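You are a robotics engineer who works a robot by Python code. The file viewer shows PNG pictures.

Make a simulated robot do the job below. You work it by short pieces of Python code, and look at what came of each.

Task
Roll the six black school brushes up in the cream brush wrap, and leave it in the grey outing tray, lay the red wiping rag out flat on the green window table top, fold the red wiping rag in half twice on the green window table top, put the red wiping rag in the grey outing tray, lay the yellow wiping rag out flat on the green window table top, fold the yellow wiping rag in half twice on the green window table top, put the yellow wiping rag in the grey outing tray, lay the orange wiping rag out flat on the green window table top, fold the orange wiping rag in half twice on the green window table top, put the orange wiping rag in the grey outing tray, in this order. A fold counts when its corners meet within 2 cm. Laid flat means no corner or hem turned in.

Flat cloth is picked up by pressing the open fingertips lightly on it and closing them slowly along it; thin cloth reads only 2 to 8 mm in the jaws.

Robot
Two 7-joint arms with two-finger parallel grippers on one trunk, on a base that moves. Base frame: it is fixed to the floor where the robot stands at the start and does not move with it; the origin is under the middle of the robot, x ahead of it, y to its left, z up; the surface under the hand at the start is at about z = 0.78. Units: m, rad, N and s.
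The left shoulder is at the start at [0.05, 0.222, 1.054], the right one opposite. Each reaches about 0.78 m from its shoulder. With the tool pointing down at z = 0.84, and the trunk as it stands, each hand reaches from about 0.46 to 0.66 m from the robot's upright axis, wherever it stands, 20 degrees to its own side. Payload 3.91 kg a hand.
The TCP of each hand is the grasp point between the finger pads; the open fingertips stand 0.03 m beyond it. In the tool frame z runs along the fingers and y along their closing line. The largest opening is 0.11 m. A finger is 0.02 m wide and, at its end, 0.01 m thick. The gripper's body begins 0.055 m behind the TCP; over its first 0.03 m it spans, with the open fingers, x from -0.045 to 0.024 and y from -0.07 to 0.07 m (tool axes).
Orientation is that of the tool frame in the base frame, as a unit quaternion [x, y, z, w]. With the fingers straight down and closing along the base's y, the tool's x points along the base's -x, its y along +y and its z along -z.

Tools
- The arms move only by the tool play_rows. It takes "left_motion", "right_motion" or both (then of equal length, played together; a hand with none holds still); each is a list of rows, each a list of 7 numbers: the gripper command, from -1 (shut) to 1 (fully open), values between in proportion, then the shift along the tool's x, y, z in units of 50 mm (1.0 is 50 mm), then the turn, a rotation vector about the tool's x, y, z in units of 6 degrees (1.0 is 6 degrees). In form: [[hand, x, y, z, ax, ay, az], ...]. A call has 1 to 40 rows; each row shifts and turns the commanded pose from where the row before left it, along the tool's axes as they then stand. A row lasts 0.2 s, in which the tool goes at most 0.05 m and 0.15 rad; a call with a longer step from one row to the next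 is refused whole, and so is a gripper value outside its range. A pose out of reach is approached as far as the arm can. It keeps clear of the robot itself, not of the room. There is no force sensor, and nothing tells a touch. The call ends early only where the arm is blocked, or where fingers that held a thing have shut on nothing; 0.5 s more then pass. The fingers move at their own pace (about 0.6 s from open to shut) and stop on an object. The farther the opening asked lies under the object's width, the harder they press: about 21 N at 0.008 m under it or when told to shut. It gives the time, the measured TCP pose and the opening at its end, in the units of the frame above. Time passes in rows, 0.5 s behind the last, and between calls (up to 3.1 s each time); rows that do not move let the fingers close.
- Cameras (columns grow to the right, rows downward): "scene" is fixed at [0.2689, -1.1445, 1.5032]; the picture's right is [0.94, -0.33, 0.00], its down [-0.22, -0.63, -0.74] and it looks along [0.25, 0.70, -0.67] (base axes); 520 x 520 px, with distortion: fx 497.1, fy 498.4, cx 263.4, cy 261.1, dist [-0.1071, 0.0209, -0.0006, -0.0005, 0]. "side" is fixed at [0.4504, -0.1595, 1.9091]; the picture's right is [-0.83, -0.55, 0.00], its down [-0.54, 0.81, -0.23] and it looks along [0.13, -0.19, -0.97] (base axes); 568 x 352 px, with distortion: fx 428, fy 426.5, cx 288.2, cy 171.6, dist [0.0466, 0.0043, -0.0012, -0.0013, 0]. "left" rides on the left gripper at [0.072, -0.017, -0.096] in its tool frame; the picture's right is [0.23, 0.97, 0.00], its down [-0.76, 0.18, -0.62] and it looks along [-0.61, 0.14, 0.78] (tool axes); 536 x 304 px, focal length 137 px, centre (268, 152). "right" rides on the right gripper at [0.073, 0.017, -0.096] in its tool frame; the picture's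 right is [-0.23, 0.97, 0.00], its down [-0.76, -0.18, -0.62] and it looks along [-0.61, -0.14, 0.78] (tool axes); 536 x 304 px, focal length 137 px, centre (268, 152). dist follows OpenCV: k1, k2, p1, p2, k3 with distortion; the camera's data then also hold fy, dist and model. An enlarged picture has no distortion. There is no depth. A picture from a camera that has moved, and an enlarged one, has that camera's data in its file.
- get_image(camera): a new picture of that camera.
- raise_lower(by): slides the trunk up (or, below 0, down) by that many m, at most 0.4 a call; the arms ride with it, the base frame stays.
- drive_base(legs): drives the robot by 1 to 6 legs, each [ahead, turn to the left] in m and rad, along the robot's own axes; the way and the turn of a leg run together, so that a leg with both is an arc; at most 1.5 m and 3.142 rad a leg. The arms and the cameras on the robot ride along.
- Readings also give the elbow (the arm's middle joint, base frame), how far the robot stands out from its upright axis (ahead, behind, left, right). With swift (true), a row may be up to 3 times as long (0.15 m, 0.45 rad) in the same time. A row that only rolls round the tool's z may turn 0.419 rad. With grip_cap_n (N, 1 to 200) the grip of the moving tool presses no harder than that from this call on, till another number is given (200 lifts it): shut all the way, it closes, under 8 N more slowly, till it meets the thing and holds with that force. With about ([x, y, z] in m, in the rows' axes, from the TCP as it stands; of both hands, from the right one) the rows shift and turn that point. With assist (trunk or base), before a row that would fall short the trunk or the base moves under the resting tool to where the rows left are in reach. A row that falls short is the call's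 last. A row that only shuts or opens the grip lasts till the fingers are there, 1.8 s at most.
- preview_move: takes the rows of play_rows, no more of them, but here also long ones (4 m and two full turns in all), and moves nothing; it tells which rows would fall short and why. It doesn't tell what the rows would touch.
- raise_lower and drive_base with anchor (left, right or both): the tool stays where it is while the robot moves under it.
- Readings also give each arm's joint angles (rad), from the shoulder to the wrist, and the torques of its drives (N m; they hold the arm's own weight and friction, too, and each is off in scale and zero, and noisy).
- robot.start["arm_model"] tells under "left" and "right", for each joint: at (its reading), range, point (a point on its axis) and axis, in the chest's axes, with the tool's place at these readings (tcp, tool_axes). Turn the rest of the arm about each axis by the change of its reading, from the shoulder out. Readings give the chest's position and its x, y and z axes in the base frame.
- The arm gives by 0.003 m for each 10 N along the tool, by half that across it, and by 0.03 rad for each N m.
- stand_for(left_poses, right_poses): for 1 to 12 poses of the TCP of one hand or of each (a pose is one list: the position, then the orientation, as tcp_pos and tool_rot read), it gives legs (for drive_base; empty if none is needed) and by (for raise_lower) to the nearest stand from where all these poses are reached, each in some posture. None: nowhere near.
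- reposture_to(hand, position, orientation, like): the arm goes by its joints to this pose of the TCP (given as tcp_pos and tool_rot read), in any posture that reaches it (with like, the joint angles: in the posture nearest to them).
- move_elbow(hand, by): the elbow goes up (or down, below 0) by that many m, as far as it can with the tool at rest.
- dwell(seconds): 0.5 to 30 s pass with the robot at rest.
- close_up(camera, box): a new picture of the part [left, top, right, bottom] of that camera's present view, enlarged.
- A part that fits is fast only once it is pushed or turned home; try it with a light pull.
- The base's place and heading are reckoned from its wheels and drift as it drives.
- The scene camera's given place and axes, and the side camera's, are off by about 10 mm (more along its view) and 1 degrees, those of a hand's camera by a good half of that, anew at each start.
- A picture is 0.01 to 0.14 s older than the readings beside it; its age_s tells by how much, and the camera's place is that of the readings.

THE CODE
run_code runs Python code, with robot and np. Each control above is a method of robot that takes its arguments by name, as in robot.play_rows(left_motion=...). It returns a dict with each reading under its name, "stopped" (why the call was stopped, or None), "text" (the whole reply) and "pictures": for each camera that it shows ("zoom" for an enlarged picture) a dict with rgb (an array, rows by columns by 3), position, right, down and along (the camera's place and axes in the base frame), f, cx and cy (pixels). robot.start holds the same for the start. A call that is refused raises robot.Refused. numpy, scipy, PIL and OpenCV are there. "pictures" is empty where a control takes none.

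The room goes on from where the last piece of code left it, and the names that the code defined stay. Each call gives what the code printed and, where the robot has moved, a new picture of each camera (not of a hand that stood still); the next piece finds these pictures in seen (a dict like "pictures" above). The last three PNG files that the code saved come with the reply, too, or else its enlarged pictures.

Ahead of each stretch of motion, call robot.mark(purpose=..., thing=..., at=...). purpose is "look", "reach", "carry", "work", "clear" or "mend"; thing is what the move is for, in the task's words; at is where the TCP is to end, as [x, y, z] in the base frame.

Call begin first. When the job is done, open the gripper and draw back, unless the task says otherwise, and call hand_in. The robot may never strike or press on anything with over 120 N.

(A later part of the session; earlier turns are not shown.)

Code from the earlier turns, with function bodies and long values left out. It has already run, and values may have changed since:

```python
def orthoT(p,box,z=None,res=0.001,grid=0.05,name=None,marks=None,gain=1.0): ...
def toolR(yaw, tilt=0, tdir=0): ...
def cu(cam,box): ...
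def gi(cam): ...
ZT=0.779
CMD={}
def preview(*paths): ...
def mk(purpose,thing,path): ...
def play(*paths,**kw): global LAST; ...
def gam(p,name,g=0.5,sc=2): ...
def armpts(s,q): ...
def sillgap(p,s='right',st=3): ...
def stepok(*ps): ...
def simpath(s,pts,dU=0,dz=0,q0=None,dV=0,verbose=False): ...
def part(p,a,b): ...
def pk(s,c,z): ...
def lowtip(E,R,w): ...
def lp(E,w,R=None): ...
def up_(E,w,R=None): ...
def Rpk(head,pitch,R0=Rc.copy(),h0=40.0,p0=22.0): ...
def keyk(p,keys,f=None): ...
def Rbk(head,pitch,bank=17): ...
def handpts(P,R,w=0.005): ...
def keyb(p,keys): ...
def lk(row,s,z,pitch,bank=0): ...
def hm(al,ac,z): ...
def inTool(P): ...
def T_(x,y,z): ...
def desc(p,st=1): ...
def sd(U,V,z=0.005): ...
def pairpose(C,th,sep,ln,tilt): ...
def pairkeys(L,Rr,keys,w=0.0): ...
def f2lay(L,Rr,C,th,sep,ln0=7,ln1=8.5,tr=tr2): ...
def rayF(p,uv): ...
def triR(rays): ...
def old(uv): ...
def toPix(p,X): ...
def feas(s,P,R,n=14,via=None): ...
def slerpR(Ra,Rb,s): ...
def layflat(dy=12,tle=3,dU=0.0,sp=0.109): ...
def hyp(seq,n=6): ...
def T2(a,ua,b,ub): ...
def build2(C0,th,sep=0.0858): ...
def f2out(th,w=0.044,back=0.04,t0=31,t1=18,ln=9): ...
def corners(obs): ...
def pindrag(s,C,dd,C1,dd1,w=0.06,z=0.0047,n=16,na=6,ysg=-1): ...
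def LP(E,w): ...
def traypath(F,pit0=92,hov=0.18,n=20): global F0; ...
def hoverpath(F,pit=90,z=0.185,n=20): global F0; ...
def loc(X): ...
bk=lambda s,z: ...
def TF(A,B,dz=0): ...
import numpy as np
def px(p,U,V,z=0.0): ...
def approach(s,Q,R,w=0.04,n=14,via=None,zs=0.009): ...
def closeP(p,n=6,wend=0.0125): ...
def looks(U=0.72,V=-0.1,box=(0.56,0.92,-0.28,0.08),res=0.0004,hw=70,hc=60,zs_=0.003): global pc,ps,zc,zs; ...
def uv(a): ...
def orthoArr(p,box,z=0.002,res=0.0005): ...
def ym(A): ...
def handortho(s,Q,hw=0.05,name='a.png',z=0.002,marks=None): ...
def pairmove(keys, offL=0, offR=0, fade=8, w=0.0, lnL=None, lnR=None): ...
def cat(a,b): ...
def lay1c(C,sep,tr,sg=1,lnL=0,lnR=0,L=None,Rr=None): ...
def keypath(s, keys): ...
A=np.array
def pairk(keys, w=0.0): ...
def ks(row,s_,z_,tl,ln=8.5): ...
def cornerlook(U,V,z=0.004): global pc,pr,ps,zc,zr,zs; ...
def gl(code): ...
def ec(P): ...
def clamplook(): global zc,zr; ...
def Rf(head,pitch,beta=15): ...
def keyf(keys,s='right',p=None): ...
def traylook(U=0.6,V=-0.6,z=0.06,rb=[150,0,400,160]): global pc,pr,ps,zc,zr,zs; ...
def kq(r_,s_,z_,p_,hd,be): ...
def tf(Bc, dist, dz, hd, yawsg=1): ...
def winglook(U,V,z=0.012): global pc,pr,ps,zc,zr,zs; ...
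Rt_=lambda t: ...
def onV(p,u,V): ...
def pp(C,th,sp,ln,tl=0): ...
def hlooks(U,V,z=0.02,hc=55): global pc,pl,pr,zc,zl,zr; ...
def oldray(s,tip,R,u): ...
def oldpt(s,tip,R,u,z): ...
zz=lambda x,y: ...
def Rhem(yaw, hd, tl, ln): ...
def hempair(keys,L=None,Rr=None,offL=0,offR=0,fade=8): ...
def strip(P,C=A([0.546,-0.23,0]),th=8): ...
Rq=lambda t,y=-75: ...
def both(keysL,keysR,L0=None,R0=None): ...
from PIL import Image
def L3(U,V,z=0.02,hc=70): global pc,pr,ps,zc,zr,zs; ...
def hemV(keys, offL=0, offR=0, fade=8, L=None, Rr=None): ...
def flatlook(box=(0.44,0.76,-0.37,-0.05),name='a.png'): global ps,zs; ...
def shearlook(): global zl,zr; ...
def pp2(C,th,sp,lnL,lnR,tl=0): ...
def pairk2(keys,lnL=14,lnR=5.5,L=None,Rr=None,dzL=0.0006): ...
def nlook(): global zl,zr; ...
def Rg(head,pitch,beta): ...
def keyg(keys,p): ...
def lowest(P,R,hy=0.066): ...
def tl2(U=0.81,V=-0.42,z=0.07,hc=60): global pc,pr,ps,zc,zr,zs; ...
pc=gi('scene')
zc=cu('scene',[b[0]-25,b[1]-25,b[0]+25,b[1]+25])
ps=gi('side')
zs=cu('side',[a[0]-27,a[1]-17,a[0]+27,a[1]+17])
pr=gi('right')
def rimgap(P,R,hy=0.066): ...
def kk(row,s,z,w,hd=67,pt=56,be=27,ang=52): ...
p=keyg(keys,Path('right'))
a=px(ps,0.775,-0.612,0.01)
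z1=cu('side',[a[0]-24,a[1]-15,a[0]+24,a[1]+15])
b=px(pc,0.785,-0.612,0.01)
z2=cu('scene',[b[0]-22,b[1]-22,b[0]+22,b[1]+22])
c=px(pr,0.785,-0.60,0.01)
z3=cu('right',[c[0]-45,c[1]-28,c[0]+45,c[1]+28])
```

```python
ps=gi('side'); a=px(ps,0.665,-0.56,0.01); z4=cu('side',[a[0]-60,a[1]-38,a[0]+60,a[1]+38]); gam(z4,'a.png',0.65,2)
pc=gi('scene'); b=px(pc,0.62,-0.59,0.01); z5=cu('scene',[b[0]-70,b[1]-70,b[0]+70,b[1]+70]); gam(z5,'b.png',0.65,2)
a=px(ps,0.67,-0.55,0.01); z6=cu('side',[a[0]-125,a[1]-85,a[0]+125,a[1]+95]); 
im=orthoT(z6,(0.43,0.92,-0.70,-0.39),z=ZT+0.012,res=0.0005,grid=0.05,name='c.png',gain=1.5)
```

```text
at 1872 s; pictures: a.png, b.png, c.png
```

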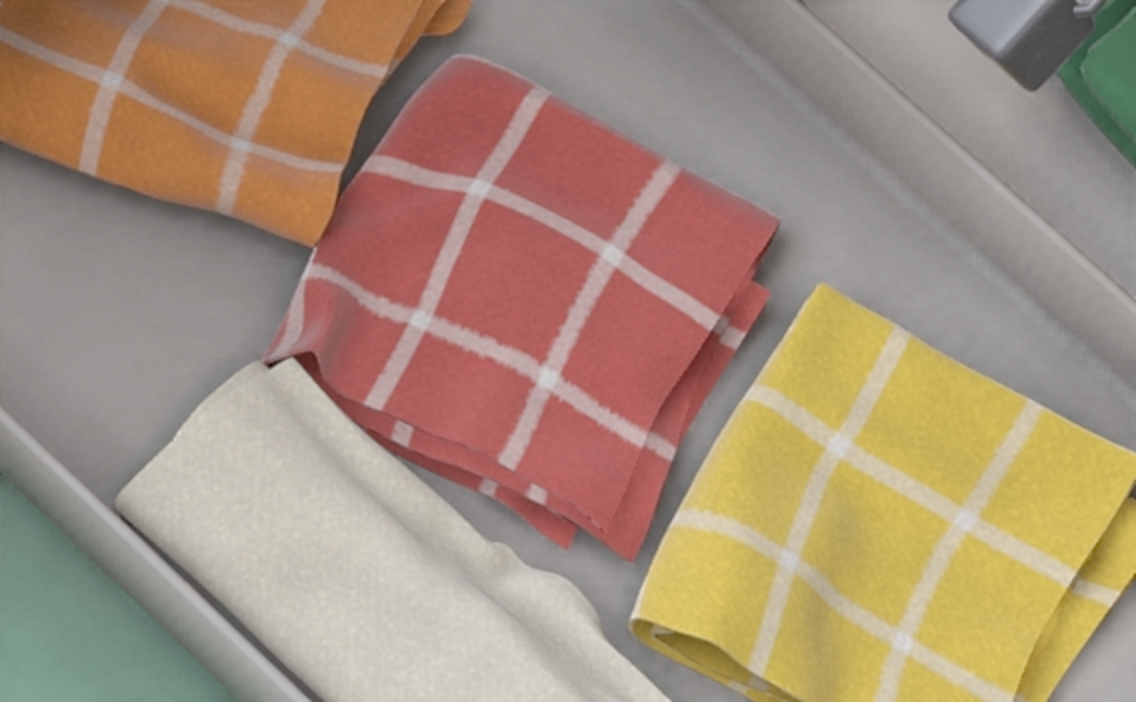

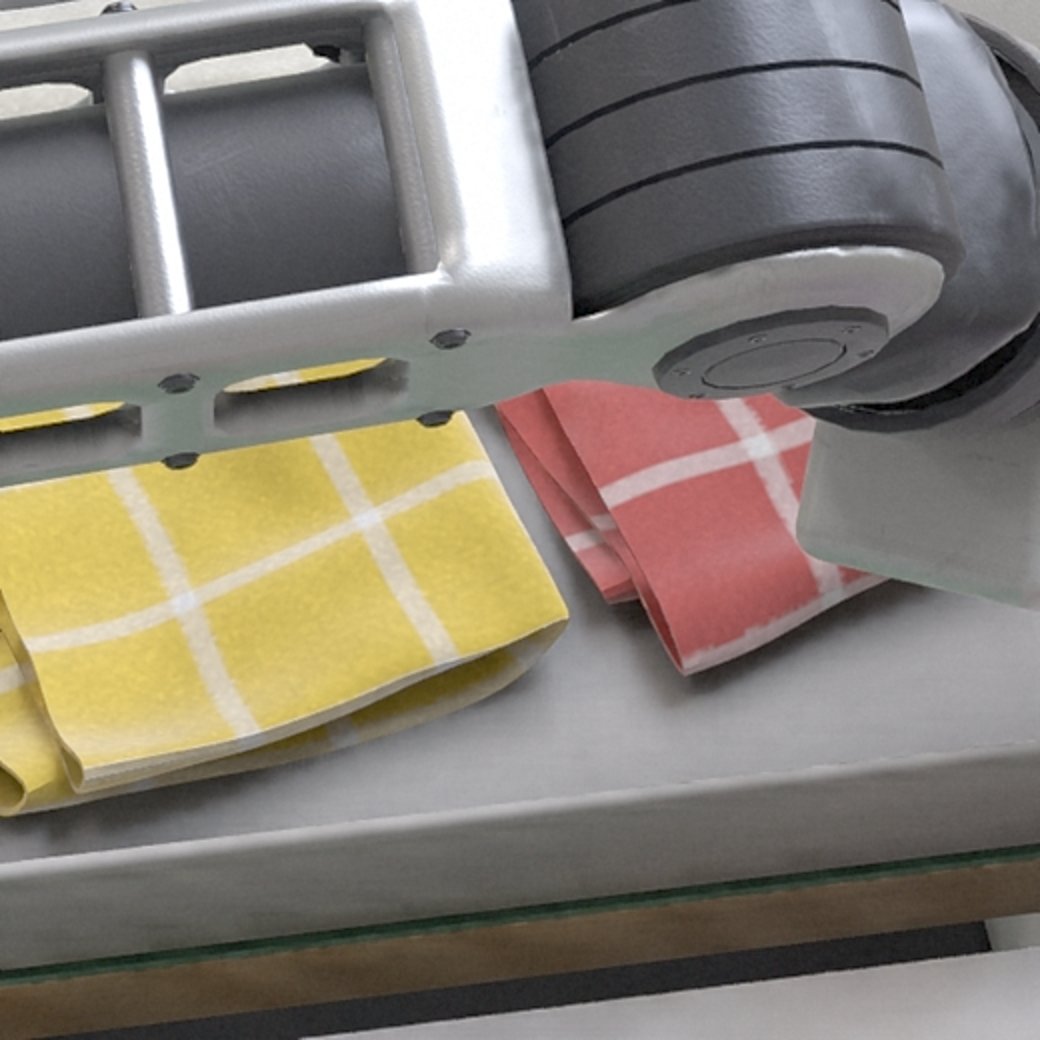

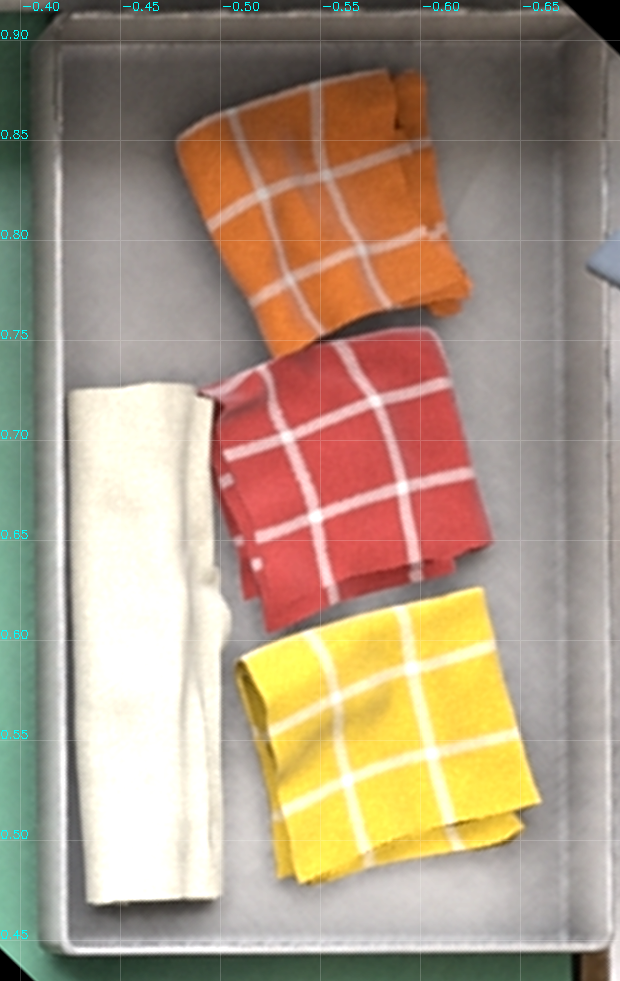

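```python
P0,R0,w0=CMD['right']
for (Pe,Re) in [(A([0.58,-0.58,0.21]),Rg(50,66,18)),(A([0.58,-0.58,0.21]),Rg(67,56,27)),(A([0.58,-0.58,0.21]),toolR(120,30,10))]:
    p=keypath('right',[(4,A([0.70,-0.63,0.165]),slerpR(R0,Re,0.35),0.07),(10,Pe,Re,0.10)])
    stepok(p); bad,Q=simpath('right',p.pts); print(bad,Q[-1].round(2),np.abs(np.diff(Q,axis=0)).max().round(2)); sillgap(p)
    print('min z', min(lowest(P,R)[0][2] for P,R,w in p.pts), 'elbow', [armpts('right',q)[0][:,2].min().round(3) for q in Q[::3]])
    r=preview(p)
```

```text
max step 0.034 0.027
[] [ 1.84  1.51 -1.39  2.01 -1.53  1.47 -1.86] 0.09
sill/wall [(0, 115, 176), (3, 144, 206), (6, 185, 247), (9, 241, 300), (10, 263, 321)] [ 1.84  1.51 -1.39  2.01 -1.53  1.47 -1.86]
min z 0.133 elbow [np.float64(0.913), np.float64(0.957), np.float64(0.992), np.float64(1.022)]
10 rows: every row is in reach
max step 0.0 0.027
[] [ 1.73  1.69 -1.36  2.04 -1.38  1.16 -2.22] 0.1
sill/wall [(0, 115, 176), (3, 149, 211), (6, 198, 260), (9, 261, 322), (10, 285, 346)] [ 1.73  1.69 -1.36  2.04 -1.38  1.16 -2.22]
min z 0.133 elbow [np.float64(0.913), np.float64(0.951), np.float64(0.979), np.float64(1.001)]
10 rows: every row is in reach
max step 0.056 0.026
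[] [ 1.84  1.51 -1.4   2.02 -1.54  1.47 -1.57] 0.11
sill/wall [(0, 115, 176), (3, 142, 204), (6, 182, 243), (9, 237, 296), (10, 259, 317)] [ 1.84  1.51 -1.4   2.02 -1.54  1.47 -1.57]
min z 0.133 elbow [np.float64(0.913), np.float64(0.956), np.float64(0.991), np.float64(1.02)]
10 rows: every row is in reach
at 1872 s; pictures: scene, side
```

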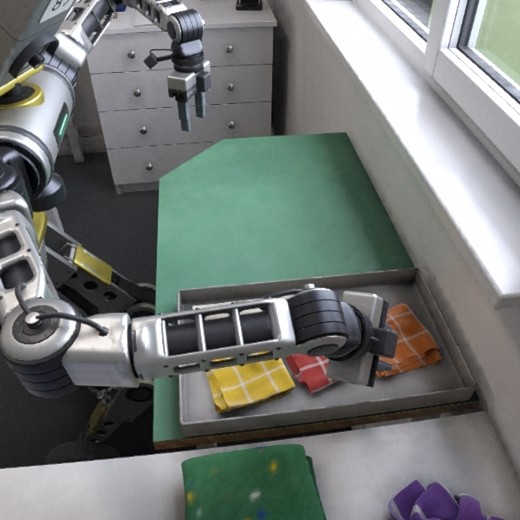

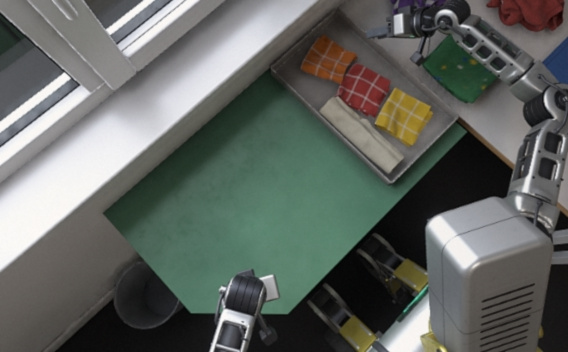

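```python
Pe,Re=A([0.58,-0.57,0.21]),Rg(50,66,18)
p=keypath('right',[(3,A([0.705,-0.628,0.16]),slerpR(R0,Re,0.33),0.075),(8,Pe,Re,0.11)])
assert stepok(p)
mk('clear','orange wiping rag',p); play(p)
pc=gi('scene'); b=px(pc,0.68,-0.55,0.01); z5=cu('scene',[b[0]-150,b[1]-150,b[0]+150,b[1]+150]); gam(z5,'b.png',0.7,2)
b=px(pc,0.82,-0.56,0.01); z7=cu('scene',[b[0]-50,b[1]-50,b[0]+50,b[1]+50]); gam(z7,'a.png',0.65,2)
pr=gi('right'); gam(pr,'r.png',0.7,2)
```

```text
max step 0.042 0.034
right tip [ 0.5789 -0.5702  0.2096] err mm [-1.1 -0.2 -0.4] rot err [ 0.  -0.2  0.2] w 0.1097 q [ 1.78  1.5  -1.33  2.04 -1.53  1.47 -1.82] tq [6.62, -1.78, 6.34, -0.03]
at 1874 s; pictures: scene, right, side, b.png, a.png, r.png
```

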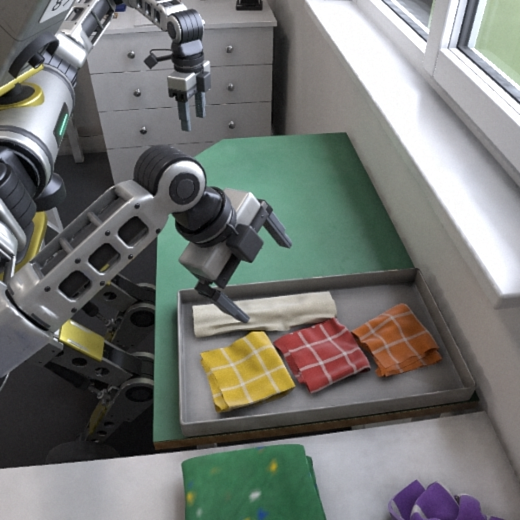

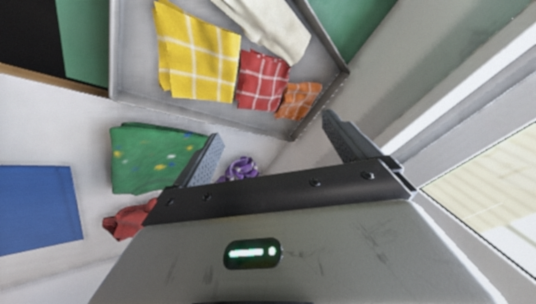

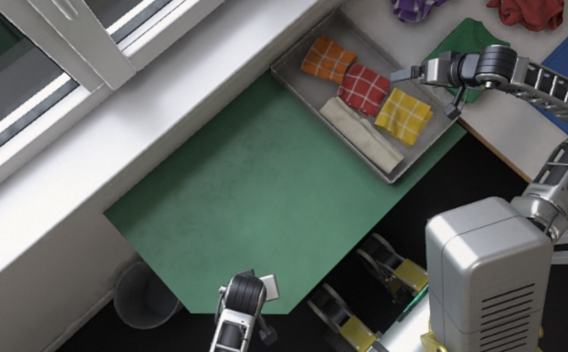

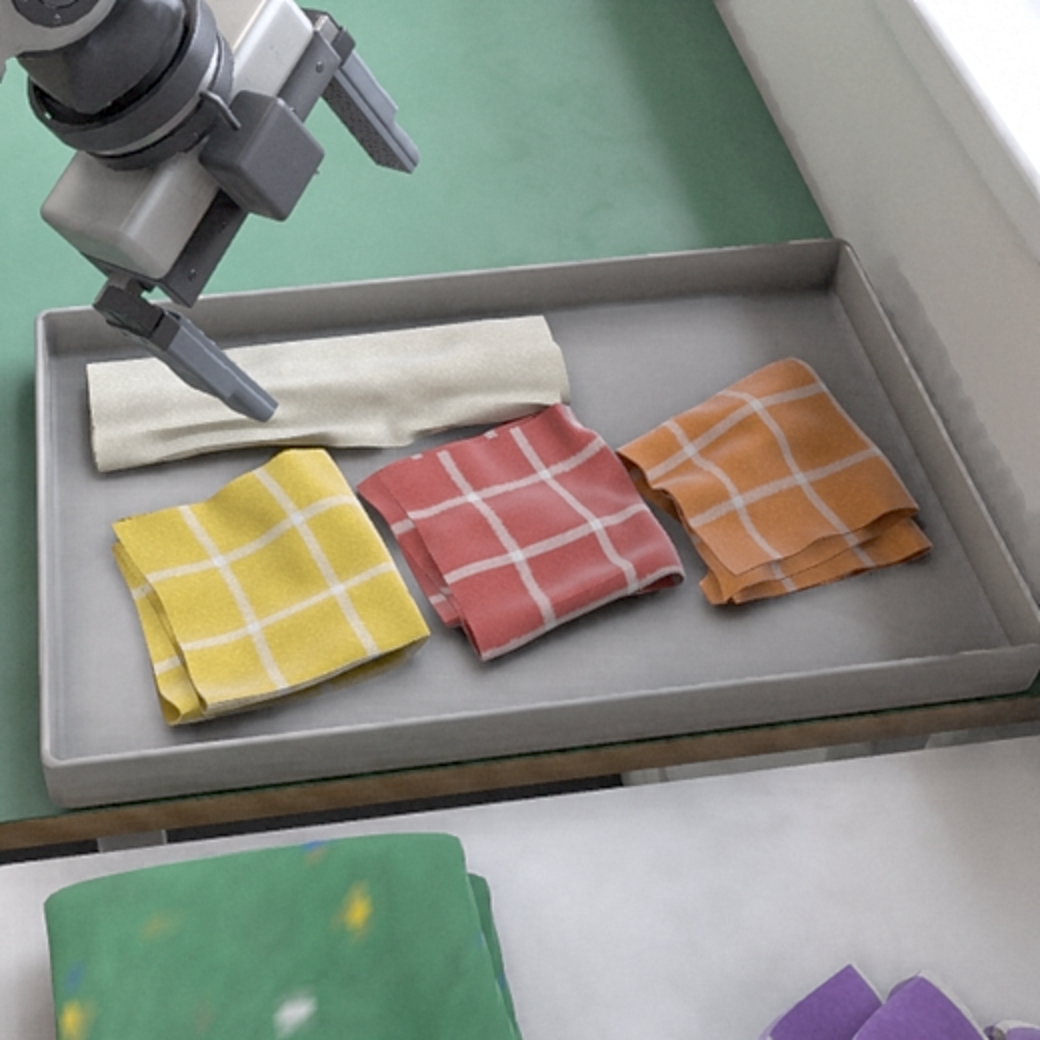

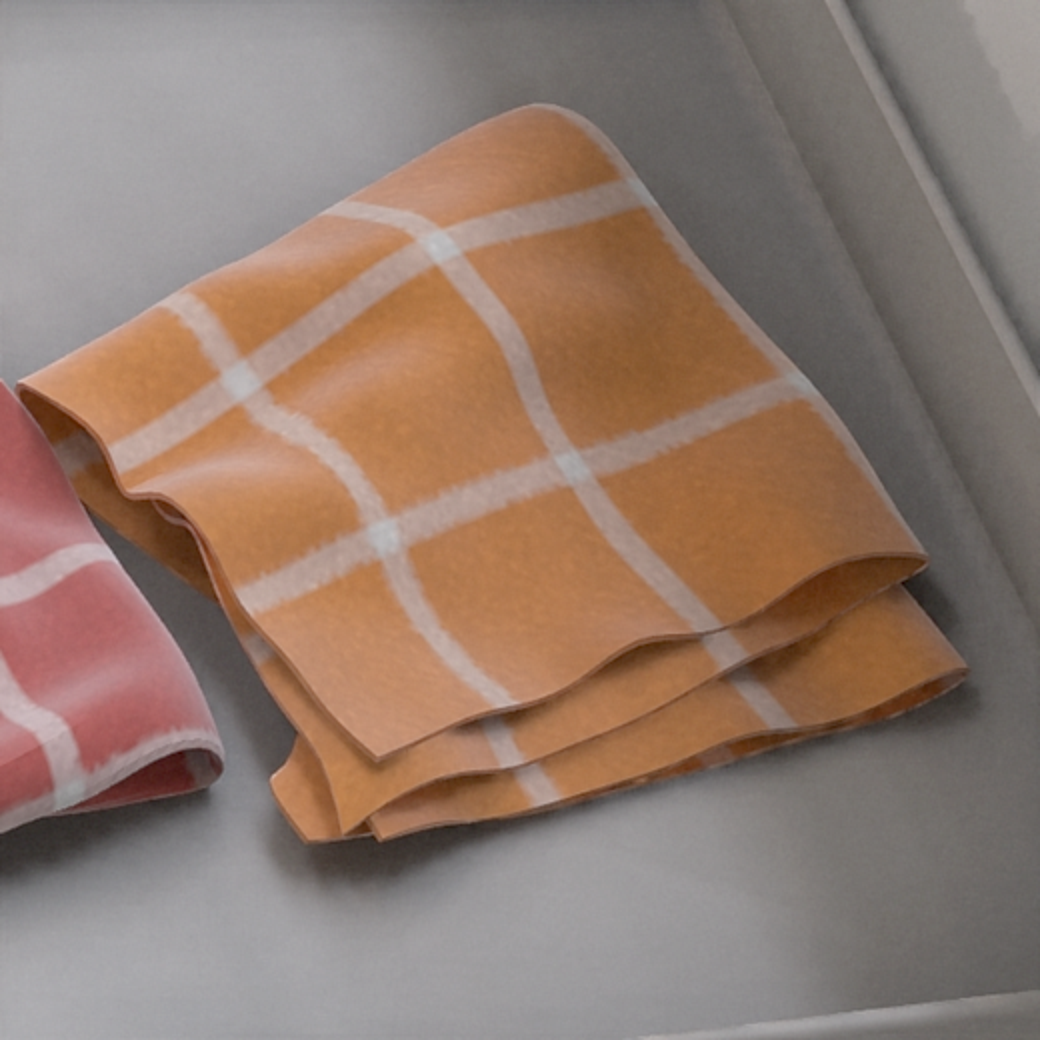

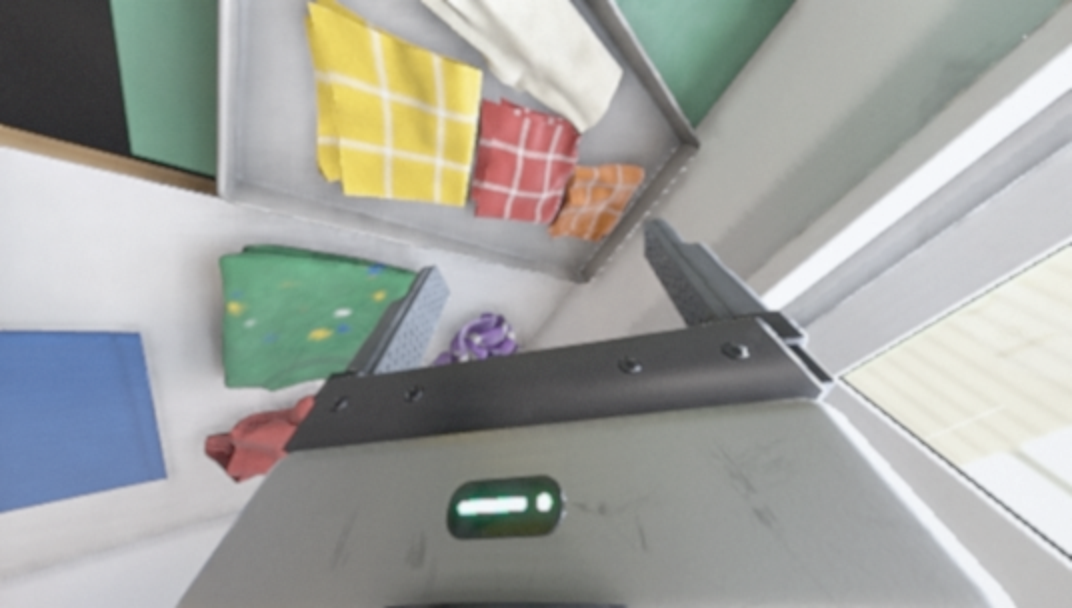

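```python
ps=gi('side'); a=px(ps,0.775,-0.612,0.01); z1=cu('side',[a[0]-24,a[1]-15,a[0]+24,a[1]+15]); gam(z1,'a.png',0.65,2)
X=corners({'c1':[(z1,(579,283)),(z7,(381,759))],
 'c2':[(z1,(666,301)),(z7,(344,834))],
 'c3':[(z1,(638,262)),(z7,(382,839))],
 'c4':[(z1,(678,351)),(z7,(307,843))]})
s0=robot.start['pictures']
Image.fromarray(np.hstack([np.asarray(s0['scene']['rgb'],np.uint8),np.asarray(pc['rgb'],np.uint8)])).save('b.png')
Image.fromarray(np.hstack([np.asarray(s0['side']['rgb'],np.uint8),np.asarray(ps['rgb'],np.uint8)])).save('c.png')
```

```text
c1 [ 0.7769 -0.6135  0.0233] [0.2 0.2]
c2 [ 0.7693 -0.6225  0.017 ] [0. 0.]
c3 [ 0.7753 -0.624   0.0167] [0.1 0.1]
c4 [ 0.7646 -0.6209  0.0129] [0.2 0.2]
c1 c2 13.3
c1 c3 12.5
c1 c4 17.7
c2 c3 6.2
c2 c4 6.5
c3 c4 11.8
at 1874 s; pictures: a.png, b.png, c.png
```

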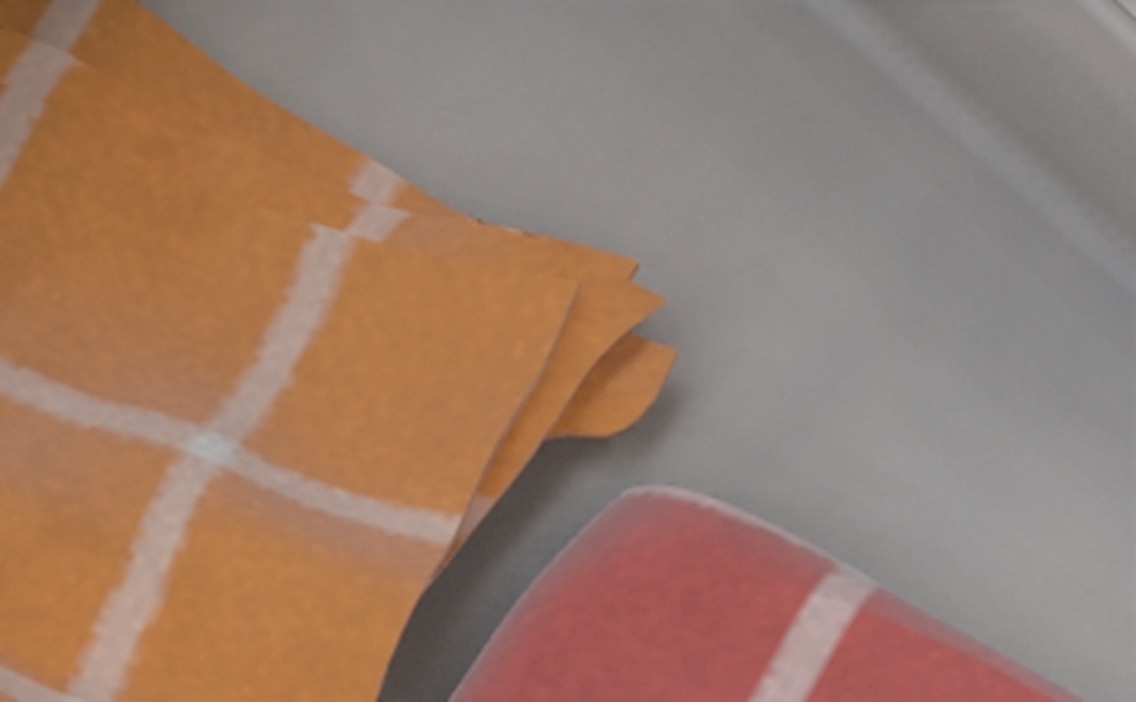

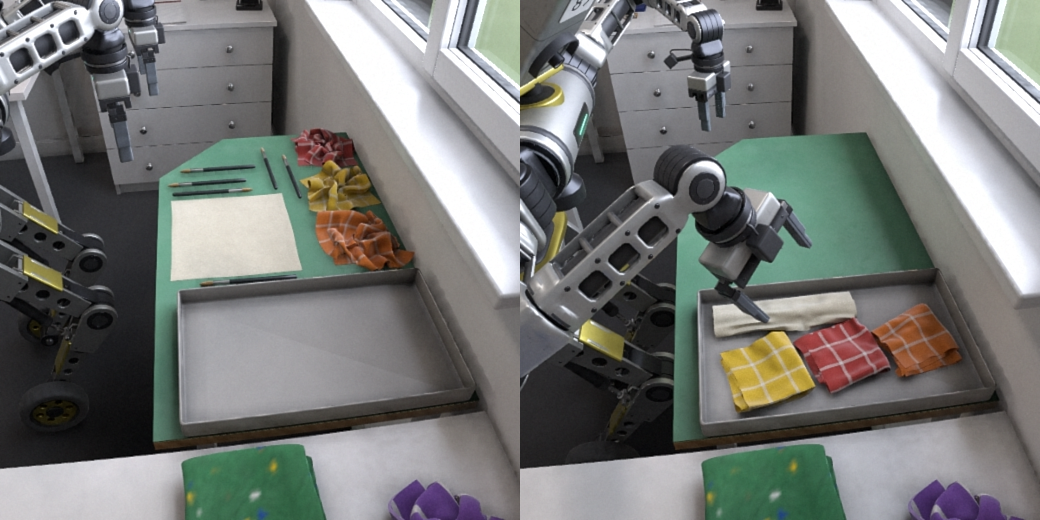

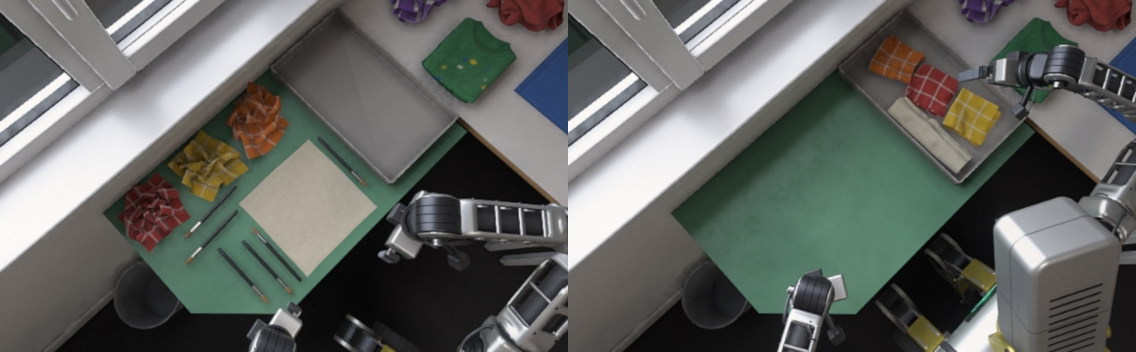

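Request:
hand_in()

```text
Handed in.
```

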